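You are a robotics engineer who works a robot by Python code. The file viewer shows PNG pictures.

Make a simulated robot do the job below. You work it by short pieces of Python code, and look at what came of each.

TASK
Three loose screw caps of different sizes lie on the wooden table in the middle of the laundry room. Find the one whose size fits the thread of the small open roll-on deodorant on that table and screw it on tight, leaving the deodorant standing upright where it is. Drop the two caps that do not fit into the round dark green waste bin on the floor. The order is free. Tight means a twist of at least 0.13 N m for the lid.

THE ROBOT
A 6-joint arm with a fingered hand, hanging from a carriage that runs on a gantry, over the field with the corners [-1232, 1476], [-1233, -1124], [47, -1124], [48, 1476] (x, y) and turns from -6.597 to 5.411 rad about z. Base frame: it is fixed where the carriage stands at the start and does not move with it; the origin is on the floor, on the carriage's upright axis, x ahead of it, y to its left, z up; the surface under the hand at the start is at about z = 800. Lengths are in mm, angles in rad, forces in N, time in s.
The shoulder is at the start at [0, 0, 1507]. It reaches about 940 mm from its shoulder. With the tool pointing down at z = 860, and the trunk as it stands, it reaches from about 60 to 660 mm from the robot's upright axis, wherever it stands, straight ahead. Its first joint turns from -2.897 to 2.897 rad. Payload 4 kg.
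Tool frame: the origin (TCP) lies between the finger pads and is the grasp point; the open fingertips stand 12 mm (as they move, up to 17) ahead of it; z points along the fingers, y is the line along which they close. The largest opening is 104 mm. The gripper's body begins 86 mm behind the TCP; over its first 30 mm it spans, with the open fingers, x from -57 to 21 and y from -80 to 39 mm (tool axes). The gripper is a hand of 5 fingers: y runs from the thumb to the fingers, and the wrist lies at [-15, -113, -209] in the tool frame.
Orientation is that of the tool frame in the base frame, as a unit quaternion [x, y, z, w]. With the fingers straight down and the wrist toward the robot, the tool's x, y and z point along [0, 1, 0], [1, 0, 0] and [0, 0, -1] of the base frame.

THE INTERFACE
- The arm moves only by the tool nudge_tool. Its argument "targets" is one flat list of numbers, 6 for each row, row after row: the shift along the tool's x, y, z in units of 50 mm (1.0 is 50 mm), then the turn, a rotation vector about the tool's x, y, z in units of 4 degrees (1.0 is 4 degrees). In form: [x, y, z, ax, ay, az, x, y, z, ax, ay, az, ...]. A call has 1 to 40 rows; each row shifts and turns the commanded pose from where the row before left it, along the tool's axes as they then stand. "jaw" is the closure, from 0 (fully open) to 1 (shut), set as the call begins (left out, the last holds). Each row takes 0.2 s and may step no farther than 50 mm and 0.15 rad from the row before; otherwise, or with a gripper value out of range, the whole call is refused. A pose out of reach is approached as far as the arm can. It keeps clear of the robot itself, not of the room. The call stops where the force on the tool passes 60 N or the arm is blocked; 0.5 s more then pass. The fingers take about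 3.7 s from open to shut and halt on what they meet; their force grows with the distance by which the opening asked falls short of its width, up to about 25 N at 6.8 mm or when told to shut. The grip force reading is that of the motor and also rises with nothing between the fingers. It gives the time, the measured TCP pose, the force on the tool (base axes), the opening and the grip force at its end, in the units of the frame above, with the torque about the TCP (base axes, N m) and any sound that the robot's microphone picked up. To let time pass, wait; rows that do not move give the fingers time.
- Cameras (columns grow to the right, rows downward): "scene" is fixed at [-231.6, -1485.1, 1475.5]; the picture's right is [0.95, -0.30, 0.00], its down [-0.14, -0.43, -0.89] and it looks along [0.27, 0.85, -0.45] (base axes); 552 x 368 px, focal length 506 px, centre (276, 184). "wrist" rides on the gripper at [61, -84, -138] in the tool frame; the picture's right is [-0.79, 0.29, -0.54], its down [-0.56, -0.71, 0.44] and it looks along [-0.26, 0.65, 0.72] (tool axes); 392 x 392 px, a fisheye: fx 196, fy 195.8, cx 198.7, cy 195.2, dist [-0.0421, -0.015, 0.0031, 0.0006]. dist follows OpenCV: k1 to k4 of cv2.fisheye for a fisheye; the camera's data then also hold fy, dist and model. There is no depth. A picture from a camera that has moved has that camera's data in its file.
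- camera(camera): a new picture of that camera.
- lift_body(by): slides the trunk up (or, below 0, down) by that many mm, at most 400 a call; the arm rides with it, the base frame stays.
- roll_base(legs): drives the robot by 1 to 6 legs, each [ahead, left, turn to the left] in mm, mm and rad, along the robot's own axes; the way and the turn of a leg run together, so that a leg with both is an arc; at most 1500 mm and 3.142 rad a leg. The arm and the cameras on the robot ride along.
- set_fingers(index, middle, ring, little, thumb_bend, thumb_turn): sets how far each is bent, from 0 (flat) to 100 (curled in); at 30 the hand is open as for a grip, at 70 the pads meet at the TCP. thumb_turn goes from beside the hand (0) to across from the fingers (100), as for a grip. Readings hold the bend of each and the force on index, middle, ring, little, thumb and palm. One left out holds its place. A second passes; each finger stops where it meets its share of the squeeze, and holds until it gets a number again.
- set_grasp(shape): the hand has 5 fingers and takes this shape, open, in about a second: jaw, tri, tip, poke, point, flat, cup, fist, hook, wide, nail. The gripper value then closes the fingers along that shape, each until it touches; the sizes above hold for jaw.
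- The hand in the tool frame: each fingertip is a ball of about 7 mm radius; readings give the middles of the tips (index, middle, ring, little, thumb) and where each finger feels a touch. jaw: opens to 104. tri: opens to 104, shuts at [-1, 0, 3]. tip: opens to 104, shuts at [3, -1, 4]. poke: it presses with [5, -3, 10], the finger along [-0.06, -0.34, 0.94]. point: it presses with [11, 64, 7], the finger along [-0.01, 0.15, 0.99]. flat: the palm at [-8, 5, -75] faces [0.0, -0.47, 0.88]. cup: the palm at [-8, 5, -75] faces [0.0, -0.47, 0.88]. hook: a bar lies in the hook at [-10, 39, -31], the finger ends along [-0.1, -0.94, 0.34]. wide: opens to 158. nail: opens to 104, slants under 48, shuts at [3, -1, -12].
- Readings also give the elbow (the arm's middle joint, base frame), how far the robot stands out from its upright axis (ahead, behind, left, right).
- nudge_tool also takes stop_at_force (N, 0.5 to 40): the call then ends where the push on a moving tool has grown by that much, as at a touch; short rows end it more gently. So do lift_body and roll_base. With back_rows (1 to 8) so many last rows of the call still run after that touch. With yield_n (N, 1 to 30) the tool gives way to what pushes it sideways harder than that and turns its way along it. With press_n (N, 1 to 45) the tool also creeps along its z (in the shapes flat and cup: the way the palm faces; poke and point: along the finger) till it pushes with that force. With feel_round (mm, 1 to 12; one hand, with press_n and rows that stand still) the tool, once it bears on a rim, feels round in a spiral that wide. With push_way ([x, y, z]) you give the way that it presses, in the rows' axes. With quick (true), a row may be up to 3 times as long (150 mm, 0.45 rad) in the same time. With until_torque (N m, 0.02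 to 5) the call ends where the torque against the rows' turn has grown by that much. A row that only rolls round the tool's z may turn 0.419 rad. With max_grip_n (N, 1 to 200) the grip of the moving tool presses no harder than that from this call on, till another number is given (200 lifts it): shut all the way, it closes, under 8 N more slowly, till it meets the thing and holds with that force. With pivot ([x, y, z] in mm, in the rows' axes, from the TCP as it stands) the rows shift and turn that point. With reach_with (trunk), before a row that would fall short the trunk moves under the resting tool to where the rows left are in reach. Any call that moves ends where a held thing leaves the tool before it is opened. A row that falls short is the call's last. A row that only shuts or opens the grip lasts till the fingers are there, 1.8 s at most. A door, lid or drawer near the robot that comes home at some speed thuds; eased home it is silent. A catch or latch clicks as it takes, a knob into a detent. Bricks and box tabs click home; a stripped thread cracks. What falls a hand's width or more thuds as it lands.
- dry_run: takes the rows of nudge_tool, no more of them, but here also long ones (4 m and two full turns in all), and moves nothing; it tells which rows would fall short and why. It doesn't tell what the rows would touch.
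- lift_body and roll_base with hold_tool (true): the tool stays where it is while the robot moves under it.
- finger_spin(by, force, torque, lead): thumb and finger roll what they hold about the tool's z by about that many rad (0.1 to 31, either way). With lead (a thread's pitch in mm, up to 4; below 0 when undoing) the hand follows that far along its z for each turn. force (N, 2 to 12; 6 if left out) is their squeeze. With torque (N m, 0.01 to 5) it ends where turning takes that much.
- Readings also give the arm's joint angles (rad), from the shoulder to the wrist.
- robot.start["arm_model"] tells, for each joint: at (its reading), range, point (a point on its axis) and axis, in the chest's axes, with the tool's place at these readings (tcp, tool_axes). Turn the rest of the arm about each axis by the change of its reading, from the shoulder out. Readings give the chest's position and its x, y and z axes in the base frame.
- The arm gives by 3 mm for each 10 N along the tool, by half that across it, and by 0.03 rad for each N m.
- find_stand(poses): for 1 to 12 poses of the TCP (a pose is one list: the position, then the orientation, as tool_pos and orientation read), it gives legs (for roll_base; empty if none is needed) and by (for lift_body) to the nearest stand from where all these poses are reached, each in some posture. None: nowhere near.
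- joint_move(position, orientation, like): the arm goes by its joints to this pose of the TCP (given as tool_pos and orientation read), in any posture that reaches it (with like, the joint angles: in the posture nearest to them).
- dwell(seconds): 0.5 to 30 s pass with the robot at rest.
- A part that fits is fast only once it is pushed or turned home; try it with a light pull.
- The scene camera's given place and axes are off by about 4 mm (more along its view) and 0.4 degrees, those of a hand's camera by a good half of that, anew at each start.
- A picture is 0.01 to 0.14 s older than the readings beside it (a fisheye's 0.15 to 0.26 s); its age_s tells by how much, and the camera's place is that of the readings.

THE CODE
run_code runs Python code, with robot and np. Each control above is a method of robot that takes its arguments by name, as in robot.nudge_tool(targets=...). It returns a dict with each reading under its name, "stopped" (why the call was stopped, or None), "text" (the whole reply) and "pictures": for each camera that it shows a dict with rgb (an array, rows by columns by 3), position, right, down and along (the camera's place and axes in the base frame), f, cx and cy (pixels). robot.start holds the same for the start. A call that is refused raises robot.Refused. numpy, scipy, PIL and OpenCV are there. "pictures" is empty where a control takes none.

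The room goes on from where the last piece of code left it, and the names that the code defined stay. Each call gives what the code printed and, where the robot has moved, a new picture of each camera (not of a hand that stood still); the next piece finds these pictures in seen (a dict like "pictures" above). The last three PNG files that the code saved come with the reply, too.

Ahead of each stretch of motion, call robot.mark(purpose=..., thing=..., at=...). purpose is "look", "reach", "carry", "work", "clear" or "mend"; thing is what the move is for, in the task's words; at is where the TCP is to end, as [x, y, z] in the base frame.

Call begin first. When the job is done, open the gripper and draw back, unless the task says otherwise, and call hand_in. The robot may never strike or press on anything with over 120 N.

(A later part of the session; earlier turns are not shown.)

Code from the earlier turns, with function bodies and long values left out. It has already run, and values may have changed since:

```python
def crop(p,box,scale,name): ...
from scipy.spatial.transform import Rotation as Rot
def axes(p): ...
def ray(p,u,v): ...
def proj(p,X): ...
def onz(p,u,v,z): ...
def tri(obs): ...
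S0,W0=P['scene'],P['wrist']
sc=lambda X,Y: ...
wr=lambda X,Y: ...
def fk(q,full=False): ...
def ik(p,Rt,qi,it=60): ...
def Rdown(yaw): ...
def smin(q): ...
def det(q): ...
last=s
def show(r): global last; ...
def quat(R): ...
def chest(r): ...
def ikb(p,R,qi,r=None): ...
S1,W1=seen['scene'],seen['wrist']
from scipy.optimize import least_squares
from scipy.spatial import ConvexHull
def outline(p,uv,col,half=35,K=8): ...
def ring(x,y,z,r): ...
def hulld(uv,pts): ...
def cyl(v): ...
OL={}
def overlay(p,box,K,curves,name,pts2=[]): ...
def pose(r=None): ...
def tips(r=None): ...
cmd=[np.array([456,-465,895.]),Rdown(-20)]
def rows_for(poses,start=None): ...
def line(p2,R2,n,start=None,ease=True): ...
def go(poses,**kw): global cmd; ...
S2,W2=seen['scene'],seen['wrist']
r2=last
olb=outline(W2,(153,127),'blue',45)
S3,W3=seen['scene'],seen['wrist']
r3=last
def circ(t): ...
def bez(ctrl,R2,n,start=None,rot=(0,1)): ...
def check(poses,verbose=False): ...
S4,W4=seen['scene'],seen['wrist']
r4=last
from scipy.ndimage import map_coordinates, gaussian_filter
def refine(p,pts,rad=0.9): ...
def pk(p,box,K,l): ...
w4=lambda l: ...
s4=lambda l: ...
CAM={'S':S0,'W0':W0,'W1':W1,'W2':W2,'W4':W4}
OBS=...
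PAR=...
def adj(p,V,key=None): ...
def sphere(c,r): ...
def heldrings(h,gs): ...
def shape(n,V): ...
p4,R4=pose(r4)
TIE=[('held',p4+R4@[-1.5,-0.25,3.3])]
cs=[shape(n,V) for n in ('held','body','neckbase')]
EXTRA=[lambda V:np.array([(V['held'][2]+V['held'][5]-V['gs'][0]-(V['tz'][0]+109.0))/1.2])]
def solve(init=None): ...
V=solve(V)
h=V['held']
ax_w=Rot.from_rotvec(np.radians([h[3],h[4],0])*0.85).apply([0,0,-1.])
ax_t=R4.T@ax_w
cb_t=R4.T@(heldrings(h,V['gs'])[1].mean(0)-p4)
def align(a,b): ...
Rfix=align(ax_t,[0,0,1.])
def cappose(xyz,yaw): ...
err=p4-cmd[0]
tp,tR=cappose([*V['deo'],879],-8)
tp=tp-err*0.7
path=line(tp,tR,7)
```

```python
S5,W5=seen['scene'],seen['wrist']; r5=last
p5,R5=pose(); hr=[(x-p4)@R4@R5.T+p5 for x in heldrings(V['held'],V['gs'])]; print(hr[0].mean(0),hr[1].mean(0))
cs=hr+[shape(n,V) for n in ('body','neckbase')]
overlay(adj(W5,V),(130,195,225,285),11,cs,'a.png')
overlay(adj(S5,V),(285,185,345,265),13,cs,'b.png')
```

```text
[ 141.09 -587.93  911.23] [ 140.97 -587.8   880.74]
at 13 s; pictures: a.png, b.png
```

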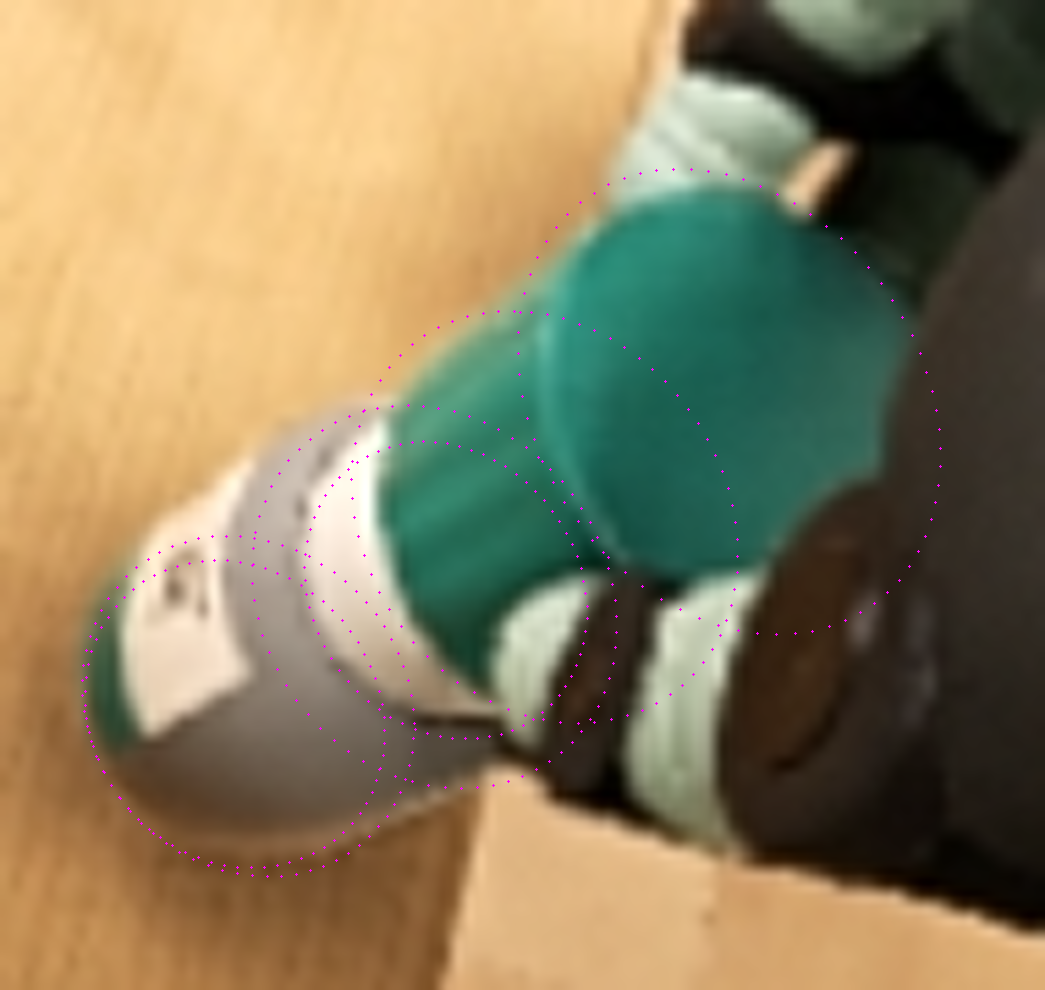

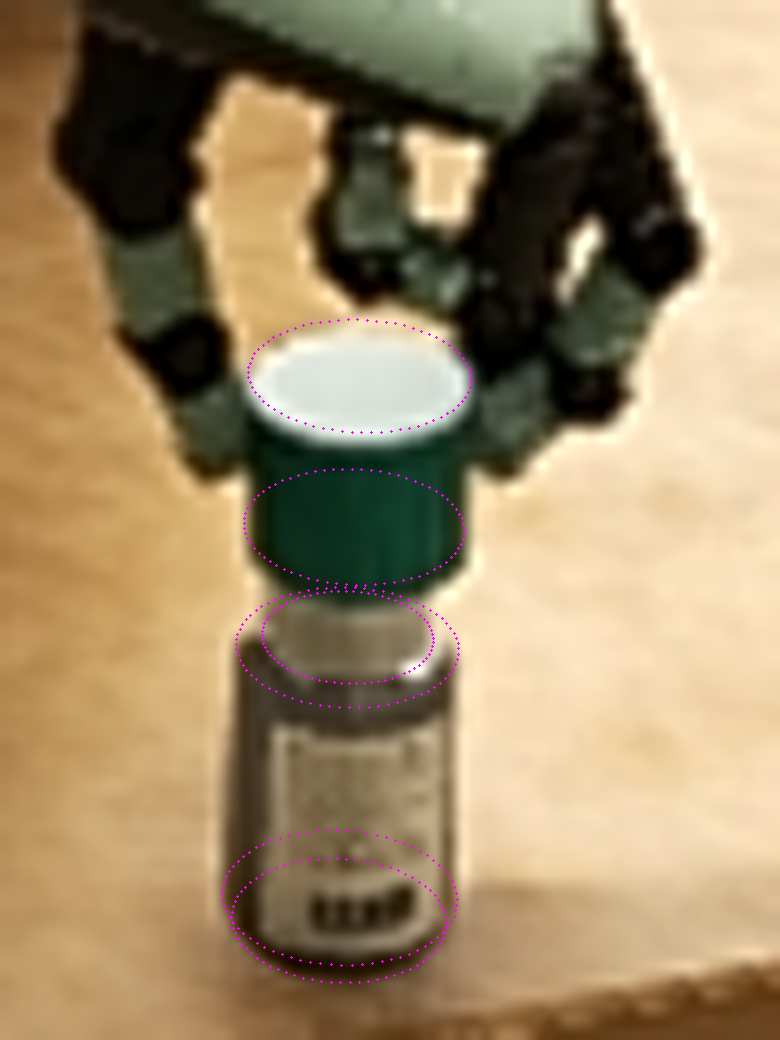

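```python
w5=lambda l:pk(W5,[130,195],11,l); s5=lambda l:pk(S5,[285,185],13,l)
CAM['W5']=W5; PAR['W5']=([0]*6,[.6]*3+[.2]*3)
for k in ('W0','W1','W2','W4'): PAR[k]=([0]*6,[.6]*3+[.2]*3)
PAR['held5']=([141,-589,904,0,0,7],None)
OBS+=[('W5','held5top',w5([(546,330),(547,380),(556,440),(580,500),(612,548),(575,255),(615,215),(660,192),(710,186),(760,196),(810,222),(860,265),(900,315)])),
('W5','held5',w5([(550,265),(500,308),(440,358),(408,393),(388,440),(380,490),(386,550),(408,605),(438,650),(470,682)])),
('S','held5top',s5([(250,385),(270,418),(305,438),(360,447),(420,438),(455,415),(470,390)])),
('S','held5',s5([(248,490),(248,540),(270,578),(305,598),(355,606),(410,598),(450,574),(467,535),(467,490)])),
('W5','neckbase',w5([(335,460),(307,510),(305,570),(318,630),(355,685),(400,712)])),
('W5','neck',w5([(365,437),(450,714)])),
('W5','body',w5([(350,402),(300,420),(255,455),(200,497),(140,540),(100,590),(86,660),(98,740),(135,810),(200,855),(270,864),(340,850),(420,805),(470,775)])),
('W5','blue',outline(W5,(154,78),'blue',20)[::4]),('W5','red',outline(W5,(103,84),'red',25)[::4])]
TIE.append(('held5',p5+R5@[-2.5,-0.3,3.3])); EXTRA=[]
V=solve(V)
print([x.mean(0) for x in heldrings(V['held5'],V['gs'])])
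for W,r in((W2,r2),(W3,r3),(W4,r4),(W5,r5)):
    p,R=pose(r); print(R.T@(W['position']-p),(R.T@W['along'])*100)
cs=[shape(n,V) for n in ('held5','body','neckbase')]
overlay(adj(W5,V,'W5'),(130,195,225,285),11,cs,'a.png',[u for c,n,u in OBS if c=='W5'])
```

```text
sp [  6.67   0.13 -10.19] +- [2.56 2.83 3.63]
sr [-0.2  -0.33  0.17] +- [0.13 0.13 0.13]
wp [2.5  2.52 2.17] +- [1.43 1.22 1.81]
wr [ 0.11 -0.16  0.13] +- [0.13 0.16 0.13]
tz [800.28] +- [2.37]
g1 [ 453.36 -474.21] +- [0.89 1.01]
g2 [ 457.83 -476.01] +- [0.85 0.99]
gs [30.79 19.01] +- [0.27 0.1 ]
blue [ 582.88 -425.23   14.52   16.15] +- [1.16 1.14 0.33 0.13]
red [ 433.39 -345.12   13.39   26.5 ] +- [1.   1.03 0.48 0.21]
held [ 142.92 -582.56  927.91    0.88    2.41    7.73] +- [0.5  0.69 0.7  0.39 0.53 2.39]
deo [ 141.08 -586.92] +- [0.53 0.7 ]
body [19.41 21.13 19.37 59.15] +- [0.47 0.19 0.16 0.67]
neck [14.88 16.01 13.42 26.64] +- [0.16 4.   1.78 0.96]
held5 [ 140.63 -590.06  904.38   -0.34   -0.06    6.87] +- [0.5  0.65 0.7  0.4  0.54 2.4 ]
[('W4', 'heldtop', 0.31), ('W4', 'held', 0.19), ('S', 'heldtop', 0.22), ('S', 'held', 0.19), ('S', 'neck', 0.25), ('S', 'neckbase', 0.36), ('S', 'body', 0.15), ('W4', 'neckbase', 0.25), ('W4', 'neck', 0.2), ('W4', 'body', 0.39), ('S', 'g1', 0.21), ('W0', 'g1', 0.2), ('W1', 'g1', 0.25), ('S', 'blue', 0.37), ('W0', 'blue', 0.22), ('W1', 'blue', 0.17), ('W2', 'blue', 0.19), ('W4', 'blue', 0.25), ('S', 'red', 0.43), ('W0', 'red', 0.15), ('W4', 'red', 0.15), ('W2', 'g2', 0.32), ('S', 'g2', 0.44), ('W5', 'held5top', 0.28), ('W5', 'held5', 0.22), ('S', 'held5top', 0.2), ('S', 'held5', 0.21), ('W5', 'neckbase', 0.41), ('W5', 'neck', 0.55), ('W5', 'body', 0.28), ('W5', 'blue', 0.2), ('W5', 'red', 0.1)]
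[array([ 140.62, -590.02,  911.25]), array([ 140.65, -590.2 ,  880.46])]
[  61.07  -81.94 -137.01] [-25.66  64.64  71.86]
[  60.76  -81.55 -137.01] [-25.49  64.48  72.07]
[  62.99  -83.89 -137.45] [-25.97  64.56  71.82]
[  60.35  -84.13 -136.5 ] [-25.65  64.69  71.81]
at 13 s; pictures: a.png
```

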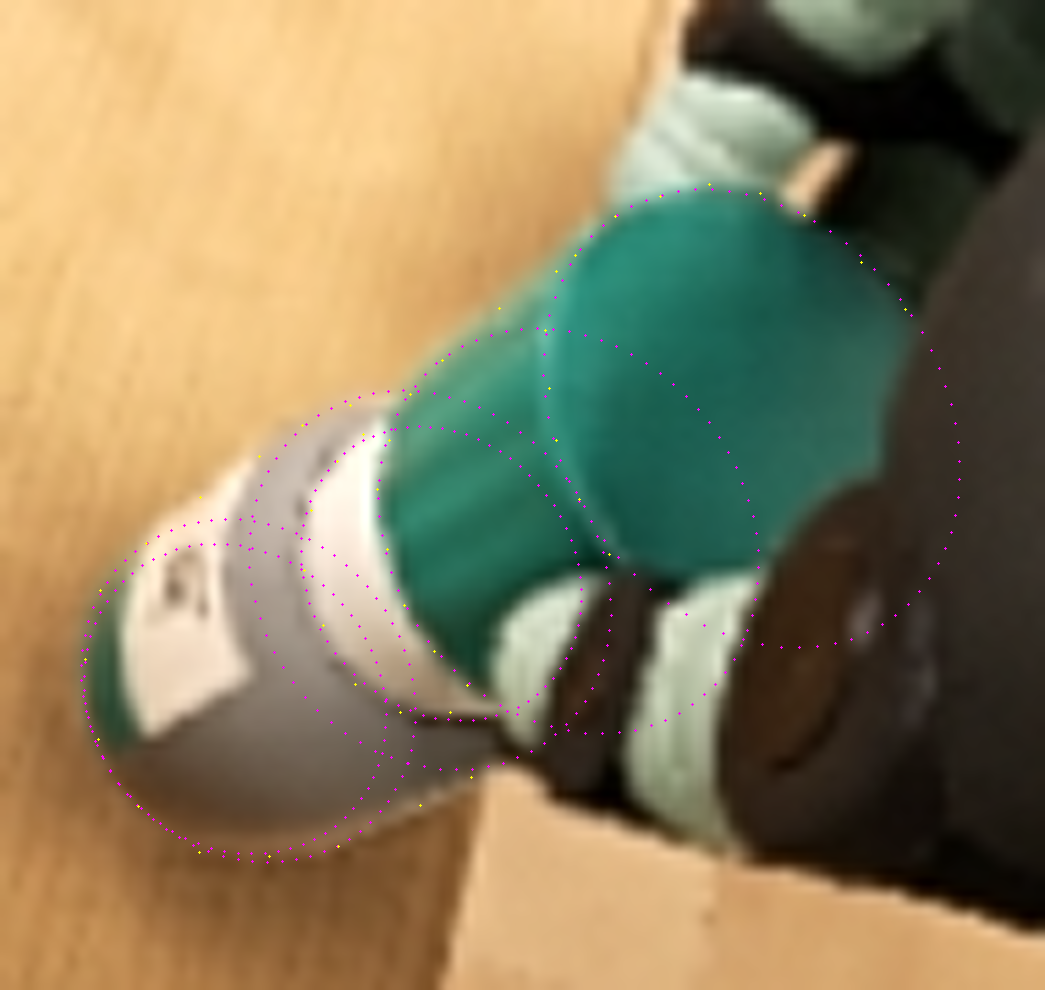

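```python
b=cmd[0].copy(); Rc=cmd[1]
path=[(b+[0.4,2.7,-1.5],Rc)]+[(b+[0.4,2.7,-z],Rc) for z in (4,6.5,9,11,12.5,14,15.5,17,18.5,20,21.5,23)]
robot.mark(purpose='carry',thing='green screw cap',at=(b+[0.4,2.7,-18]).tolist())
r=go(path,stop_at_force=4)
print(r['touch'],circ(r['touch']))
```

```text
{'stopped': "stopped in row 11: the force on the tool changed by as much as was asked; the commanded pose now lies on the row's line, as far along as the tool got", 'clock': 15.8, 'tool_pos': [142.3, -585.2, 891.2], 'orientation': [0.755, 0.656, 0.017, 0.012], 'contact_force': [-0.1, -0.2, 0.8], 'ft_torque': [0.02, 0.02, -0.04], 'opening': 27.4, 'gripper_force': 25.1, 'bend': [60.0, 59.0, 100.0, 100.0, 57.0, 100.0], 'finger forces': [13.1, 14.1, 0.0, 0.0, 24.3, 0.1], 'fingertips': [[7.1, 20.8, 3.9], [-10.1, 23.6, 4.9], [-26.7, -4.7, -65.9], [-43.1, -7.6, -70.1], [0.1, -24.3, 2.6]], 'joint angles': [1.768, 0.555, 0.0, 0.73, -1.299, -0.855, -0.428], 'chest position': [39.1, -102.7, 1505.9], 'robot x, y, heading': [38.9, -103.1, 0.003]}
clock: 15.8
tool_pos: [142.3, -585.2, 891.2]
orientation: [0.755, 0.656, 0.017, 0.012]
contact_force: [-0.1, -0.2, 0.8]
ft_torque: [0.02, 0.02, -0.04]
opening: 27.4
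gripper_force: 25.1
shape: tri
bend: [60.0, 59.0, 100.0, 100.0, 57.0, 100.0]
finger forces: [13.1, 14.1, 0.0, 0.0, 24.3, 0.1]
fingertips: [[7.1, 20.8, 3.9], [-10.1, 23.6, 4.9], [-26.7, -4.7, -65.9], [-43.1, -7.6, -70.1], [0.1, -24.3, 2.6]]
touch: [[6.3, 17.7, 3.8], [-7.4, 18.0, 3.7], -, -, [-0.2, -18.5, 2.9]]
joint angles: [1.768, 0.555, 0.0, 0.73, -1.299, -0.855, -0.428]
elbow: [-6.3, -327.0, 1205.6]
joints allow a turn about the tool's z of: [3.142, -0.175]
trunk travel left (down, up): [-537.0, 61.0]
robot x, y, heading: [38.9, -103.1, 0.003]
stands out: [310.0, 142.0, 94.0, 547.0]
chest position: [39.1, -102.7, 1505.9]
chest axes: [[1.0, -0.0001, 0.0], [0.0001, 1.0, -0.0001], [0.0, 0.0001, 1.0]]
stopped in row 11: the force on the tool changed by as much as was asked; the commanded pose now lies on the row's line, as far along as the tool got
[[6.3, 17.7, 3.8], [-7.4, 18.0, 3.7], None, None, [-0.2, -18.5, 2.9]] (array([-0.93,  0.32]), np.float64(18.829664119093366))
at 16 s; pictures: scene, wrist
```

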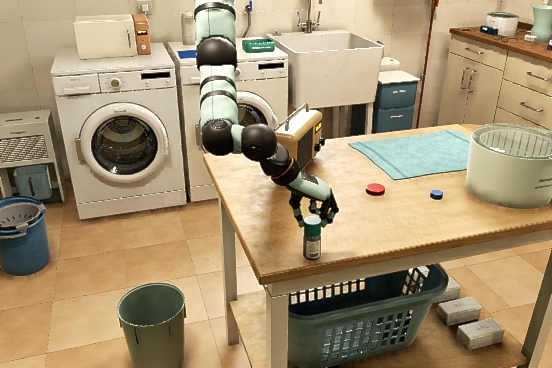

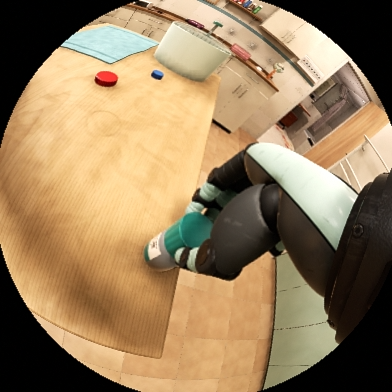

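```python
S6,W6=seen['scene'],seen['wrist']; r6=last
def views():
    crop(seen['wrist'],(130,195,225,285),10,'a.png'); crop(seen['scene'],(285,195,345,265),13,'b.png')
views()
piv=np.array([-1.6,-0.5,4.0])
def turnrows(degs,piv=piv,ax=ax_t,dz=0):
    out=[]
    for d in degs:
        Rm=Rot.from_rotvec(ax*np.radians(d)).as_matrix()
        out+=list((piv-Rm@piv+ax*dz*d/360)/50)+list(ax*d/4)
    return [float(x) for x in out]
print(robot.dry_run(targets=turnrows([8]*20))['text'])
p,R=pose(); q=np.array(last['joint angles'])
for a in range(0,181,15):
    q,e=ikb(p-[0,0,3],R@Rot.from_rotvec(ax_t*np.radians(a)).as_matrix(),q); print(a,q,round(e,4))
```

```text
every row is in reach
fingertips at the last pose, as now bent (base frame): [[122.0, -598.0, 888.0], [117.0, -582.0, 888.0], [142.0, -558.0, 957.0], [141.0, -542.0, 961.0], [164.0, -582.0, 887.0]]
0 [ 1.77  0.56  0.    0.71 -1.28 -0.85 -0.45] 0.0
15 [ 1.77  0.4   0.    1.01 -1.2  -0.84 -0.22] 0.0
30 [ 1.74  0.26  0.    1.24 -1.01 -0.85 -0.09] 0.0
45 [ 1.66  0.14  0.    1.4  -0.73 -0.86 -0.01] 0.0
60 [ 1.53  0.06  0.    1.51 -0.35 -0.88  0.01] 0.0
75 [ 1.36  0.02  0.    1.54  0.07 -0.88  0.02] 0.0
90 [ 1.19  0.05  0.    1.51  0.5  -0.88  0.02] 0.0
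105 [ 1.06  0.14  0.    1.41  0.87 -0.86  0.05] 0.0
120 [ 0.98  0.25  0.    1.24  1.15 -0.86  0.13] 0.0
135 [ 0.95  0.39  0.    1.02  1.34 -0.86  0.27] 0.0
150 [ 0.94  0.55  0.    0.71  1.42 -0.9   0.5 ] 0.0
165 [ 0.96  0.76  0.    0.27  1.32 -0.95  0.91] 0.0001
180 [ 1.01  1.05  0.    0.03  1.02 -0.96  1.47] 0.6084
at 16 s; pictures: scene, wrist, a.png, b.png
```

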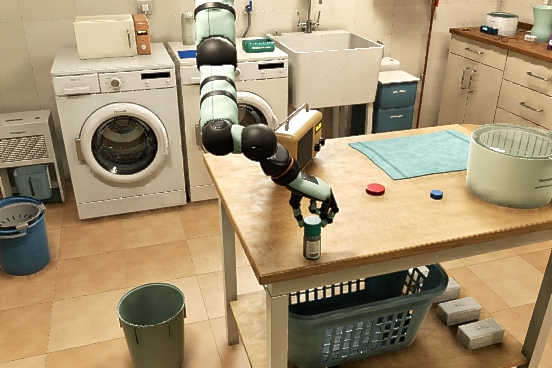

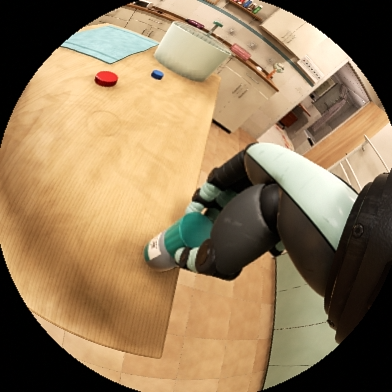

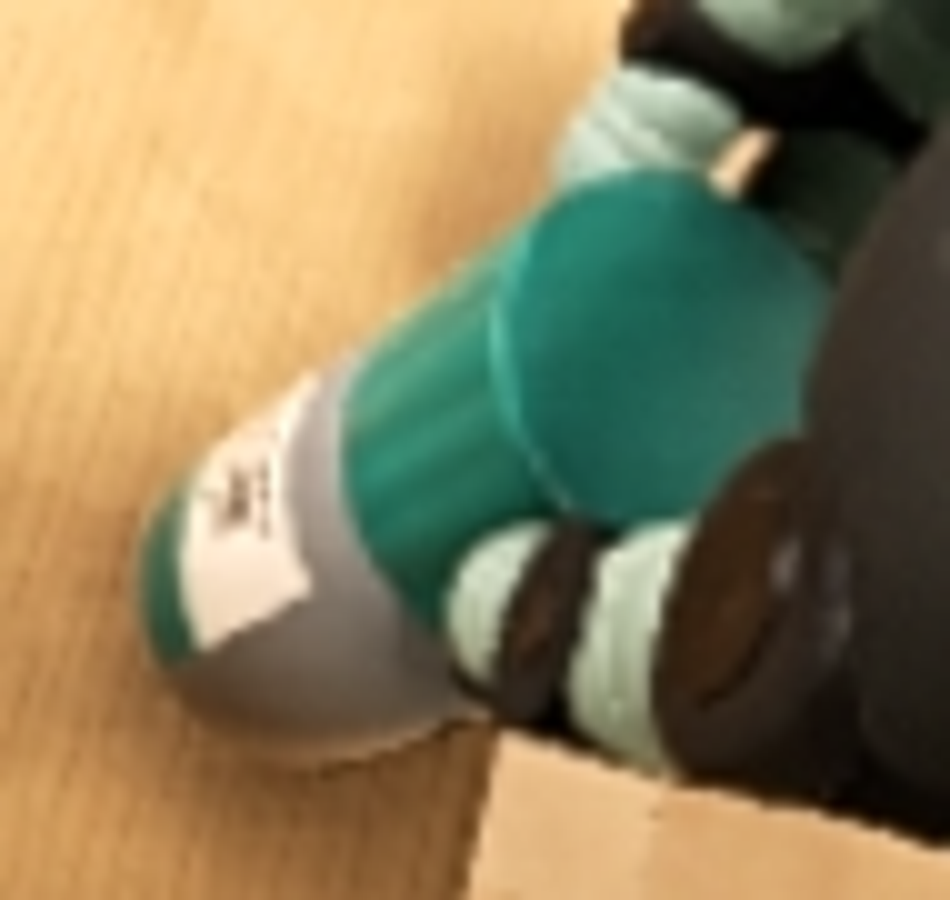

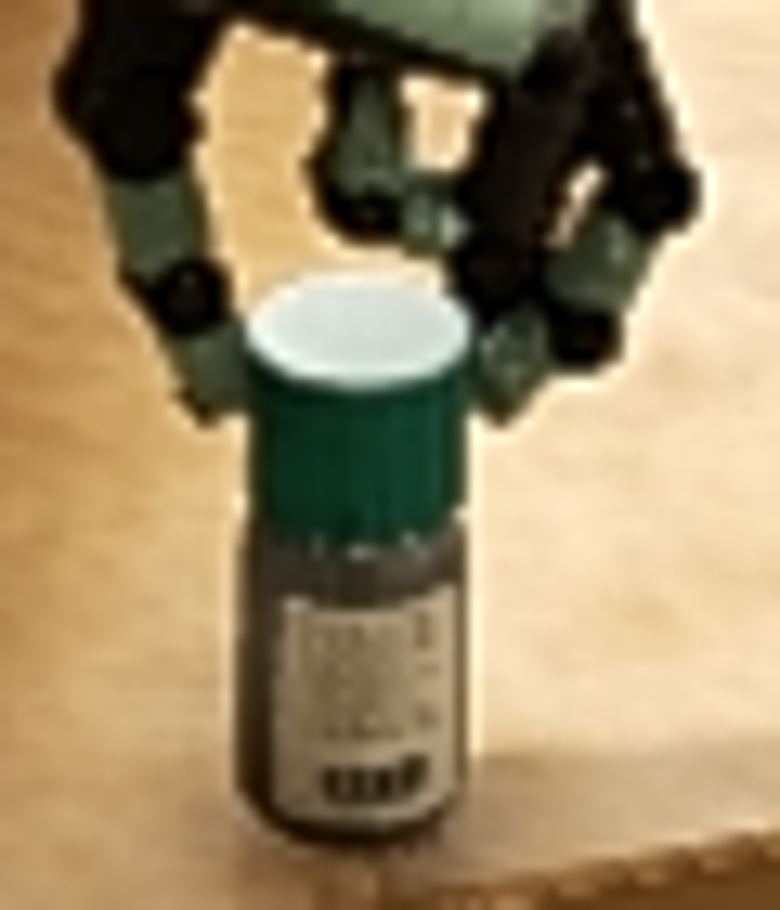

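```python
piv=np.array([-1.8,-0.2,4.0])
robot.mark(purpose='work',thing='green screw cap',at=[141,-587,886])
r=robot.nudge_tool(targets=turnrows([0,0,0,3,6]+[8]*17+[5],piv),press_n=12,push_way=ax_t.tolist(),until_torque=0.16); show(r); print(r['text'])
```

```text
{'stopped': None, 'clock': 21.0, 'tool_pos': [142.2, -591.2, 890.3], 'orientation': [0.829, -0.559, -0.002, 0.023], 'contact_force': [-1.0, -2.9, 12.1], 'ft_torque': [-0.03, 0.02, 0.04], 'opening': 27.2, 'gripper_force': 24.7, 'bend': [59.0, 59.0, 100.0, 100.0, 57.0, 100.0], 'finger forces': [15.7, 13.7, 0.0, 0.0, 24.9, 0.1], 'fingertips': [[6.5, 21.1, 4.3], [-10.1, 23.6, 4.9], [-26.7, -4.7, -65.9], [-43.1, -7.6, -70.1], [1.3, -23.5, 3.1]], 'joint angles': [0.946, 0.553, 0.0, 0.712, 1.403, -0.892, 0.52], 'chest position': [38.2, -103.8, 1506.5], 'robot x, y, heading': [38.9, -103.1, 0.003]}
clock: 21.0
tool_pos: [142.2, -591.2, 890.3]
orientation: [0.829, -0.559, -0.002, 0.023]
contact_force: [-1.0, -2.9, 12.1]
ft_torque: [-0.03, 0.02, 0.04]
opening: 27.2
gripper_force: 24.7
shape: tri
bend: [59.0, 59.0, 100.0, 100.0, 57.0, 100.0]
finger forces: [15.7, 13.7, 0.0, 0.0, 24.9, 0.1]
fingertips: [[6.5, 21.1, 4.3], [-10.1, 23.6, 4.9], [-26.7, -4.7, -65.9], [-43.1, -7.6, -70.1], [1.3, -23.5, 3.1]]
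touch: [[6.9, 17.6, 3.9], [-8.4, 18.9, 4.1], -, -, [1.2, -19.1, 3.2]]
joint angles: [0.946, 0.553, 0.0, 0.712, 1.403, -0.892, 0.52]
elbow: [173.9, -290.3, 1207.5]
joints allow a turn about the tool's z of: [0.349, -2.967]
trunk travel left (down, up): [-537.0, 61.0]
robot x, y, heading: [38.9, -103.1, 0.003]
stands out: [324.0, 99.0, 98.0, 521.0]
chest position: [38.2, -103.8, 1506.5]
chest axes: [[1.0, 0.0, 0.0], [0.0, 1.0, -0.0009], [0.0, 0.0009, 1.0]]
at 21 s; pictures: scene, wrist
```

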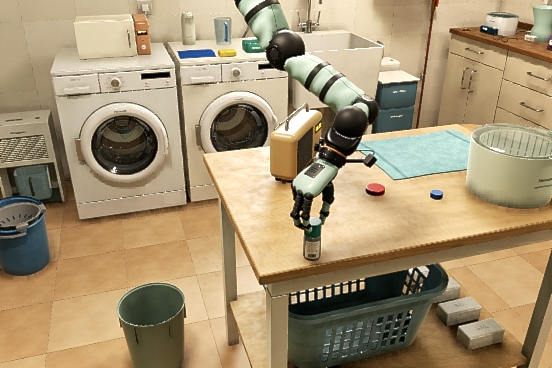

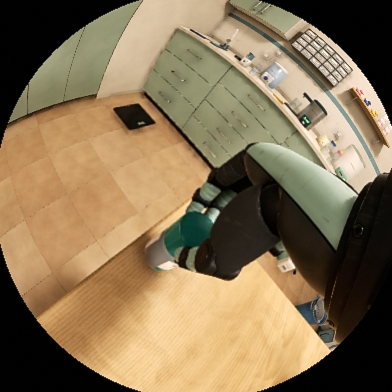

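```python
S7,W7=seen['scene'],seen['wrist']; r7=last
views(); print(circ(r7['touch'])); p,R=pose(); print(p+R@piv,R@ax_t*57.3)
```

```text
(array([-2.28,  0.23]), np.float64(19.644115239603693))
[ 141.59 -589.6   886.26] [  0.25  -0.6  -57.3 ]
at 21 s; pictures: a.png, b.png
```

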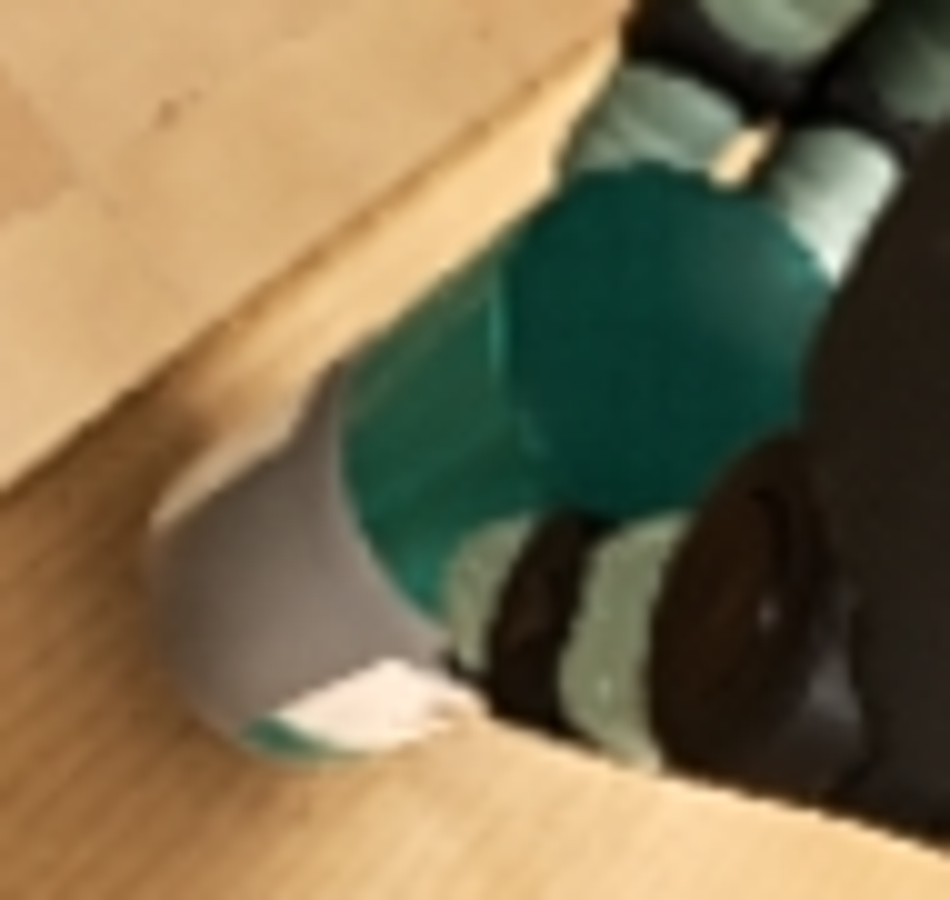

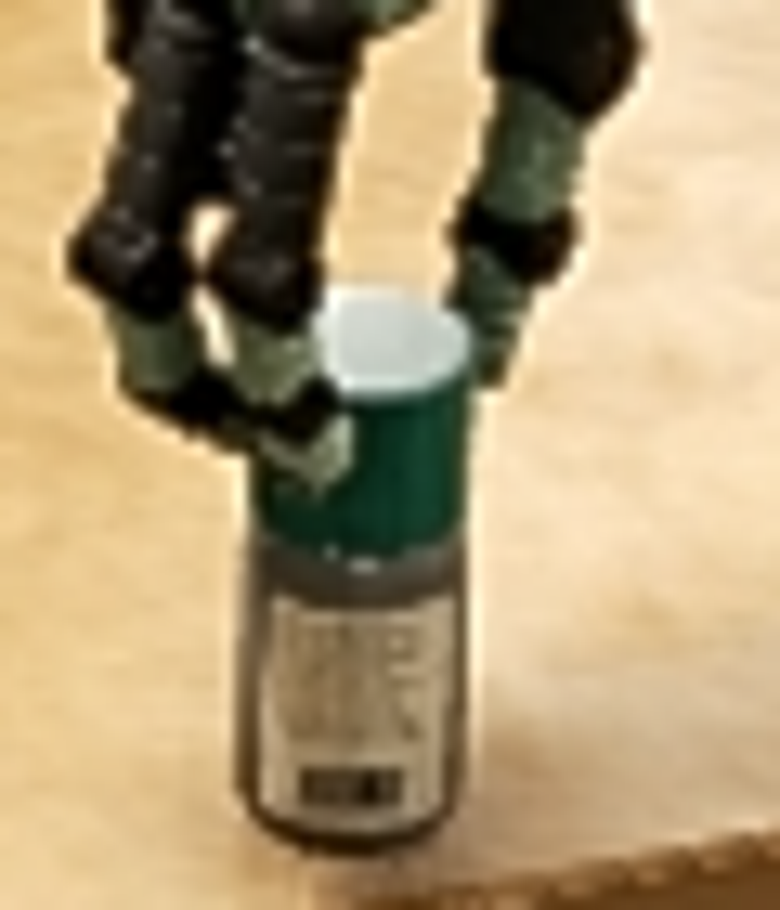

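```python
pc=b+[0.4,2.7,-20]; pw=pc+Rc@piv; print('commanded axis',pw)
Rn=Rc@Rot.from_rotvec(ax_t*np.radians(150)).as_matrix(); cmd=[pw-Rn@piv,Rn]; print(cmd[0],quat(Rn))
ctr=pw+[0,-0.8,0]
def back(y0,y1,ctr0,ctr1,Rf0,n):
    o=[]; rv=Rot.from_matrix(Rf0).as_rotvec()
    for i in range(1,n+1):
        t=i/n; R=Rdown(y0+(y1-y0)*t)@Rot.from_rotvec(rv*(1-t)).as_matrix(); o.append((ctr0+(ctr1-ctr0)*t-R@piv,R))
    return o
path=[tuple(cmd)]+back(-158,-3,pw,ctr,Rfix,19)
if check(path):
    robot.mark(purpose='reach',thing='green screw cap',at=path[-1][0].tolist())
    r=go(path[:1],jaw=0.38)
    if r['opening']>50 and not r['stopped']:
        r=go(path[1:])
```

```text
commanded axis [ 141.61 -585.65  882.49]
[ 142.23 -587.3   886.51] [0.8288555170565107, -0.5590701054864499, -0.006726119607029912, 0.019847123504071383]
ik 0.0001 0.193 [ 1.75  0.59  0.    0.66 -1.28 -0.9  -0.52] every row is in reach
fingertips at the last pose, as now bent (base frame): [[163.0, -579.0, 879.0], [164.0, -596.0, 879.0], [136.0, -611.0, 949.0], [133.0, -627.0, 953.0], [118.0, -582.0, 880.0]]
{'stopped': None, 'clock': 23.4, 'tool_pos': [142.5, -591.0, 889.7], 'orientation': [0.829, -0.559, -0.002, 0.023], 'contact_force': [-0.5, -0.7, 0.2], 'ft_torque': [0.05, 0.01, -0.03], 'opening': 64.2, 'gripper_force': 0.1, 'bend': [45.0, 45.0, 95.0, 97.0, 46.0, 100.0], 'finger forces': [0.0, 0.1, 0.0, 0.0, 0.0, 0.1], 'fingertips': [[9.4, 39.6, 3.1], [-10.7, 39.9, 3.8], [-25.8, -7.0, -55.9], [-41.5, -8.9, -62.3], [-0.4, -40.3, 3.3]], 'joint angles': [0.946, 0.555, 0.0, 0.712, 1.405, -0.892, 0.517], 'chest position': [39.4, -102.6, 1506.2], 'robot x, y, heading': [38.9, -103.1, 0.003]}
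{'stopped': None, 'clock': 27.7, 'tool_pos': [142.8, -583.8, 883.2], 'orientation': [0.726, 0.688, 0.0, 0.002], 'contact_force': [0.5, 0.6, 0.3], 'ft_torque': [-0.02, -0.02, 0.0], 'opening': 64.4, 'gripper_force': 0.1, 'bend': [45.0, 45.0, 95.0, 96.0, 45.0, 100.0], 'finger forces': [0.0, 0.0, 0.1, 0.0, 0.0, 0.0], 'fingertips': [[9.4, 39.6, 3.1], [-10.7, 39.9, 3.8], [-26.1, -6.9, -55.1], [-41.5, -8.9, -62.3], [-0.4, -40.3, 3.3]], 'joint angles': [1.747, 0.59, 0.0, 0.656, -1.269, -0.89, -0.536], 'chest position': [39.4, -102.5, 1506.1], 'robot x, y, heading': [38.9, -103.1, 0.003]}
at 28 s; pictures: scene, wrist
```

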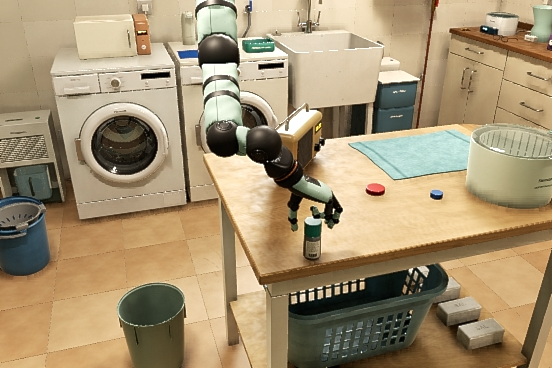

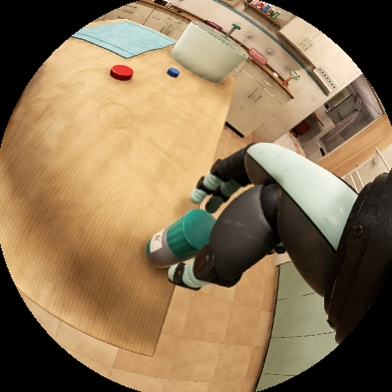

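```python
S8,W8=seen['scene'],seen['wrist']; r8=last
def autofit(views,model,x0,rads=(3,2,1.2,1),prior=None):
    x=np.array(x0,float)
    for rad in rads:
        obs=[]
        for p,okf,parts in views:
            im=p['rgb'].astype(float); gx=[gaussian_filter(im[...,c],0.7,order=(0,1)) for c in range(3)]; gy=[gaussian_filter(im[...,c],0.7,order=(1,0)) for c in range(3)]
            for k in parts:
                uv=proj(p,model(x)[k]); H=uv[ConvexHull(uv).vertices]; H=np.vstack([H,H[:1]]); L=np.r_[0,np.cumsum(np.linalg.norm(np.diff(H,axis=0),axis=1))]; U=[]
                for sL in np.arange(0.01,L[-1],2.0):
                    i=np.searchsorted(L,sL)-1; d=(H[i+1]-H[i])/(L[i+1]-L[i]); u=H[i]+d*(sL-L[i]); n=np.array([d[1],-d[0]])
                    if not okf(u,k): continue
                    t=np.linspace(-rad,rad,41); Q=u+t[:,None]*n
                    m=sum((map_coordinates(gx[c],[Q[:,1]-.5,Q[:,0]-.5],order=1)*n[0]+map_coordinates(gy[c],[Q[:,1]-.5,Q[:,0]-.5],order=1)*n[1])**2 for c in range(3))
                    w=np.clip(m-0.6*m.max(),0,None); U.append(u+n*(w@t/w.sum()))
                if U: obs.append((p,k,np.array(U)))
        f=lambda x:np.concatenate([hulld(proj(p,model(x)[k]),U) for p,k,U in obs])
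        o=least_squares(f,x+1e-3,loss='cauchy',f_scale=0.5); x=o.x
    return x,np.median(np.abs(o.fun)),obs
tz=V['tz'][0]
capm=lambda x:[cyl([x[0],x[1],x[2]-30.7,30.7,19.05]),ring(x[0],x[1],x[2],19.05),np.vstack([ring(x[0],x[1],tz,19.4),ring(x[0],x[1],tz+5,21.1),ring(x[0],x[1],tz+57,19.4)])]
okw=lambda u,k:(u[0]<212 and u[1]<250 and (u[0]<190 or u[1]<222)) if k<2 else (u[0]<163 or (u[1]>260 and u[0]<168))
oks=lambda u,k:(u[1]>221) if k<2 else u[1]>240
Wa,Sa=adj(W8,V),adj(S8,V)
x,m,obs=autofit([(Wa,okw,[0,1,2]),(Sa,oks,[0,1,2])],capm,[142,-588,893]); print(x,m)
overlay(Wa,(130,195,225,285),10,capm(x),'a.png',[U for p,k,U in obs if p is Wa]); overlay(Sa,(285,195,345,265),13,capm(x),'b.png')
x2,m,obs=autofit([(Sa,oks,[0,1,2])],capm,x); print('scene only',x2,m)
x3,m,obs=autofit([(Wa,okw,[0,1,2])],capm,x); print('wrist only',x3,m)
# where a squeezed cap sat, in the wrist camera's own frame
A5=adj(W5,V,'W5'); gc=axes(A5).T@(V['held5'][:3]-A5['position']); print('grip centre now',Wa['position']+axes(Wa)@gc)
p,R=pose(); print(p+R@piv, R.T@(W8['position']-p))
for rr in (r4,r5,r6,r7,r8):
    c,C=chest(rr); print(np.array(rr['tool_pos'])-(c+C@fk(np.array(rr['joint angles']))[0]))
```

```text
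[ 143.41 -588.47  893.57] 0.2534762217532176
scene only [ 145.95 -581.3   889.42] 0.16162731933708585
wrist only [ 144.51 -588.98  891.73] 0.23845824883703415
grip centre now [ 142.98 -588.65  880.82]
[ 142.51 -585.6   879.2 ] [  59.29  -83.83 -137.21]
[-0.51 -2.12  0.37]
[-0.1  -0.61  1.26]
[-0.3  -1.21  0.59]
[ 0.03 -0.97  1.49]
[-0.11 -0.26 -1.03]
at 28 s; pictures: a.png, b.png
```

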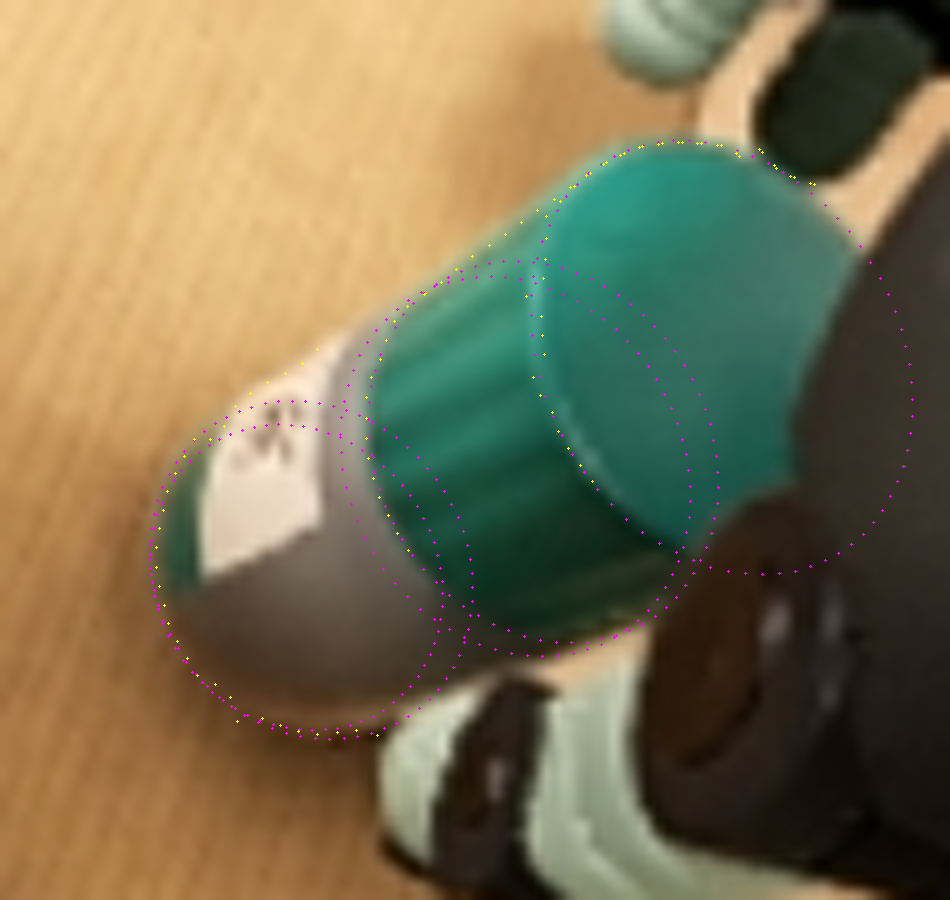

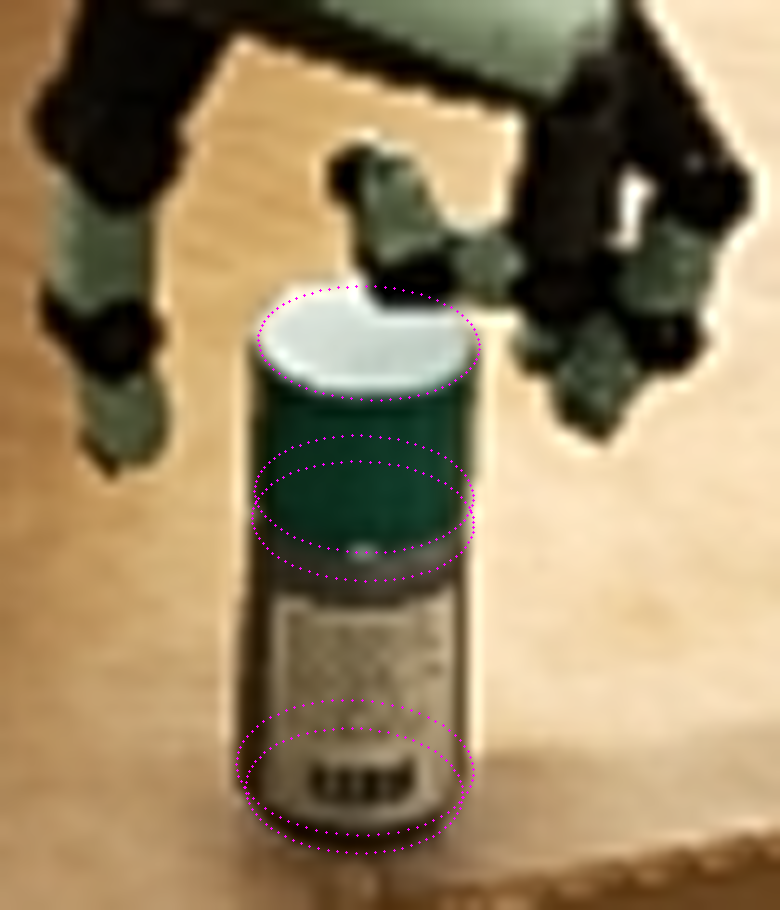

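```python
robot.mark(purpose='work',thing='green screw cap',at=[143,-585,884])
g=(cmd[0]+[0.5,-0.5,0.5],cmd[1])
r=go([g]*6,jaw=1.0); print(r['text']); print(circ(r['touch']))
```

```text
{'stopped': None, 'clock': 30.8, 'tool_pos': [142.1, -585.7, 884.9], 'orientation': [0.726, 0.687, 0.0, 0.002], 'contact_force': [0.5, -0.5, 0.1], 'ft_torque': [-0.01, -0.03, 0.02], 'opening': 27.1, 'gripper_force': 24.1, 'bend': [61.0, 60.0, 100.0, 100.0, 57.0, 100.0], 'finger forces': [10.7, 12.6, 0.0, 0.0, 22.5, 0.0], 'fingertips': [[7.1, 18.7, 3.9], [-10.0, 21.3, 3.8], [-27.3, -4.5, -66.4], [-42.8, -7.4, -70.9], [0.6, -25.2, 2.8]], 'joint angles': [1.745, 0.59, 0.0, 0.656, -1.265, -0.89, -0.532], 'chest position': [39.4, -102.6, 1506.1], 'robot x, y, heading': [38.9, -103.1, 0.003]}
clock: 30.8
tool_pos: [142.1, -585.7, 884.9]
orientation: [0.726, 0.687, 0.0, 0.002]
contact_force: [0.5, -0.5, 0.1]
mean force: [-0.16, -0.16, -0.21]
ft_torque: [-0.01, -0.03, 0.02]
opening: 27.1
gripper_force: 24.1
shape: tri
bend: [61.0, 60.0, 100.0, 100.0, 57.0, 100.0]
finger forces: [10.7, 12.6, 0.0, 0.0, 22.5, 0.0]
fingertips: [[7.1, 18.7, 3.9], [-10.0, 21.3, 3.8], [-27.3, -4.5, -66.4], [-42.8, -7.4, -70.9], [0.6, -25.2, 2.8]]
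touch: [[5.2, 15.5, 3.9], [-7.8, 17.4, 4.4], -, -, [-0.3, -20.9, 3.0]]
joint angles: [1.745, 0.59, 0.0, 0.656, -1.265, -0.89, -0.532]
elbow: [-0.8, -338.5, 1214.2]
joints allow a turn about the tool's z of: [2.967, -0.175]
trunk travel left (down, up): [-536.0, 62.0]
robot x, y, heading: [38.9, -103.1, 0.003]
stands out: [310.0, 133.0, 94.0, 545.0]
chest position: [39.4, -102.6, 1506.1]
chest axes: [[1.0, 0.0, 0.0], [0.0, 1.0, 0.0], [0.0, 0.0, 1.0]]
(array([-3.96, -1.73]), np.float64(19.51394151672972))
at 31 s; pictures: scene, wrist
```

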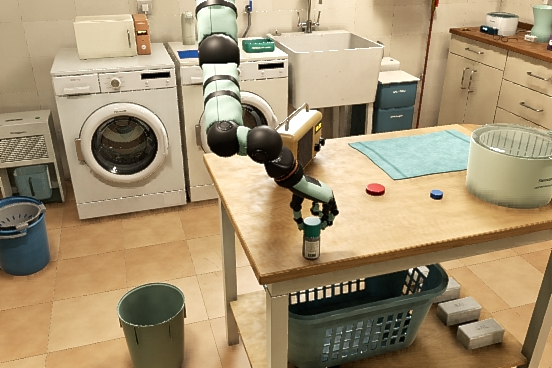

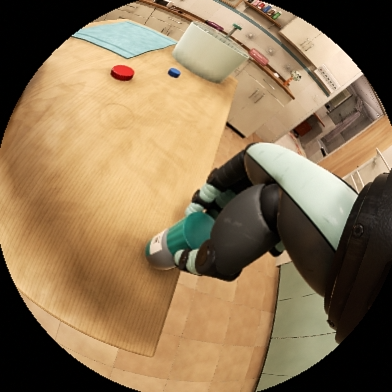

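```python
S9,W9=seen['scene'],seen['wrist']; r9=last
def capt(x):
    Rm=Rot.from_rotvec(np.radians([x[3],x[4],0])).as_matrix(); c=np.array([x[0],x[1],881])
    return [(a-c)@Rm.T+c for a in capm(x)]
okw2=lambda u,k:(u[0]<200 and u[1]<246 and (u[0]<190 or u[1]<222)) if k<2 else (u[0]<163 or (u[1]>260 and u[0]<168))
for W_,S_ in ((W8,S8),(W9,S9)):
    Wa,Sa=adj(W_,V),adj(S_,V)
    x,m,obs=autofit([(Wa,okw2,[0,1,2]),(Sa,oks,[0,1,2])],capt,[142.5,-588.5,893,0,0]); print(x,m,'grip centre',Wa['position']+axes(Wa)@gc)
overlay(Wa,(130,195,225,285),10,capt(x),'a.png'); crop(S9,(285,195,345,265),13,'b.png')
```

```text
[ 143.11 -588.33  894.02   -0.37   -0.75] 0.28028331623045233 grip centre [ 142.98 -588.65  880.82]
[ 141.24 -588.81  895.4     0.19   -0.88] 0.38785680354516217 grip centre [ 143.85 -588.42  881.47]
at 31 s; pictures: a.png, b.png
```

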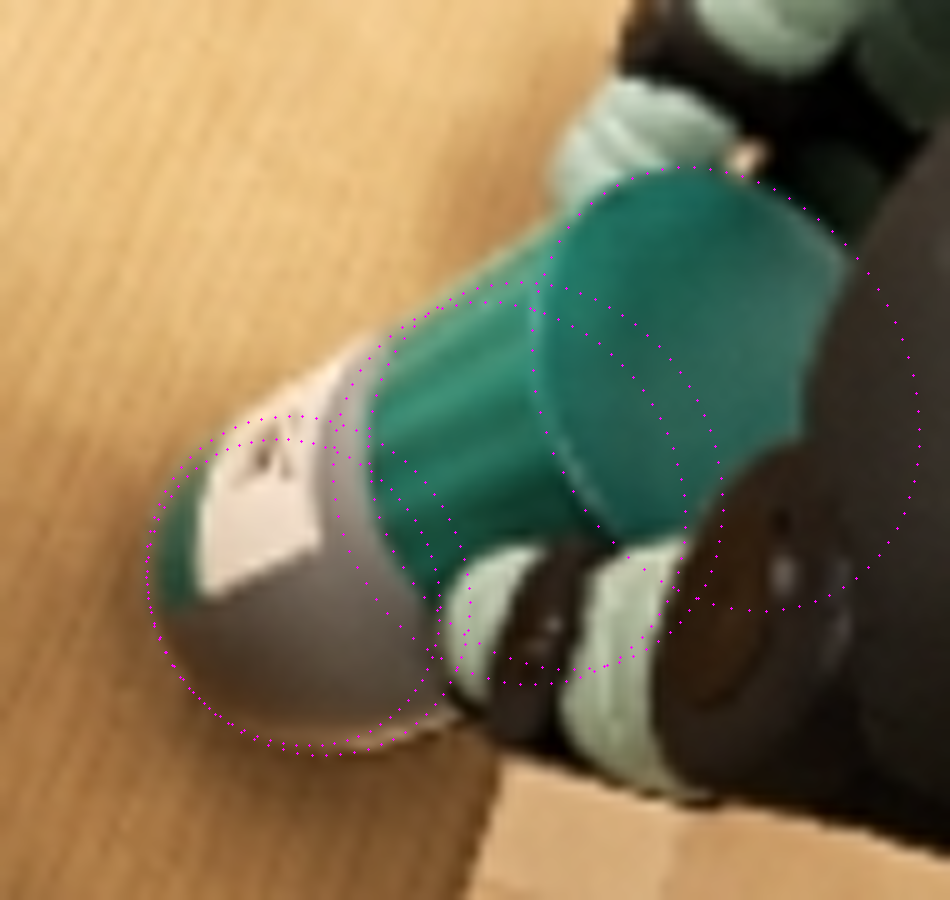

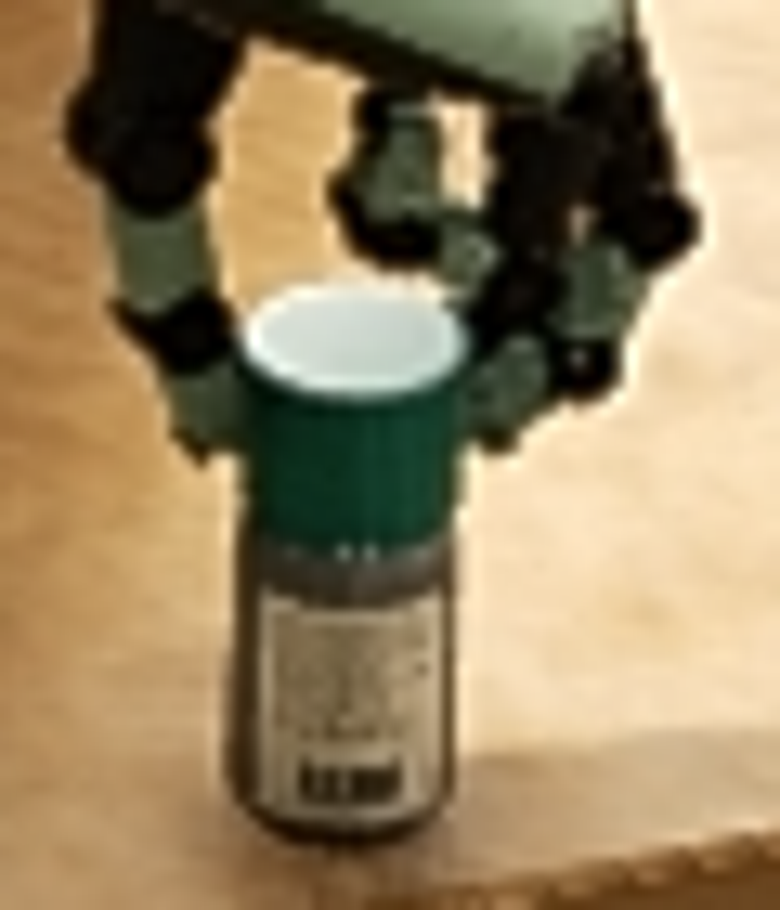

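```python
piv2=np.array([-2.0,-2.0,4.0]); ez=np.array([0,0,1.])
robot.mark(purpose='work',thing='green screw cap',at=[141,-589,883])
r=robot.nudge_tool(targets=turnrows([0,0,0,0,3]+[6]*16+[4]*14,piv2,ez),press_n=22,until_torque=0.19); show(r); print(r['text'])
p,R=pose(); print('yaw',np.degrees(np.arctan2(R[1,1],R[0,1])))
crop(robot.camera(camera='scene')['pictures']['scene'],(285,195,345,265),13,'b.png')
```

```text
{'stopped': None, 'clock': 39.8, 'tool_pos': [142.7, -594.9, 879.2], 'orientation': [0.83, -0.557, 0.004, 0.003], 'contact_force': [0.5, -0.6, 21.0], 'ft_torque': [0.09, 0.0, 0.15], 'opening': 29.3, 'gripper_force': 25.2, 'bend': [63.0, 61.0, 100.0, 100.0, 57.0, 100.0], 'finger forces': [13.0, 15.4, 0.0, 0.0, 27.2, 0.0], 'fingertips': [[7.6, 17.2, 2.6], [-10.2, 20.5, 2.9], [-27.3, -4.5, -66.4], [-42.8, -7.4, -70.9], [-4.7, -25.2, 2.1]], 'joint angles': [0.972, 0.562, 0.0, 0.682, 1.332, -0.918, 0.557], 'chest position': [39.0, -104.6, 1505.0], 'robot x, y, heading': [38.9, -103.1, 0.003]}
clock: 39.8
tool_pos: [142.7, -594.9, 879.2]
orientation: [0.83, -0.557, 0.004, 0.003]
contact_force: [0.5, -0.6, 21.0]
ft_torque: [0.09, 0.0, 0.15]
opening: 29.3
gripper_force: 25.2
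shape: tri
bend: [63.0, 61.0, 100.0, 100.0, 57.0, 100.0]
finger forces: [13.0, 15.4, 0.0, 0.0, 27.2, 0.0]
fingertips: [[7.6, 17.2, 2.6], [-10.2, 20.5, 2.9], [-27.3, -4.5, -66.4], [-42.8, -7.4, -70.9], [-4.7, -25.2, 2.1]]
touch: [[4.9, 13.7, 3.2], [-9.7, 17.0, 3.0], -, -, [-3.4, -22.8, 2.0]]
joint angles: [0.972, 0.562, 0.0, 0.682, 1.332, -0.918, 0.557]
elbow: [169.1, -295.6, 1206.4]
joints allow a turn about the tool's z of: [0.175, -2.793]
trunk travel left (down, up): [-536.0, 62.0]
robot x, y, heading: [38.9, -103.1, 0.003]
stands out: [315.0, 98.0, 98.0, 527.0]
chest position: [39.0, -104.6, 1505.0]
chest axes: [[1.0, 0.0, 0.0003], [0.0, 1.0, -0.0013], [-0.0003, 0.0013, 1.0]]
yaw -157.73003632344327
at 40 s; pictures: scene, wrist, b.png
```

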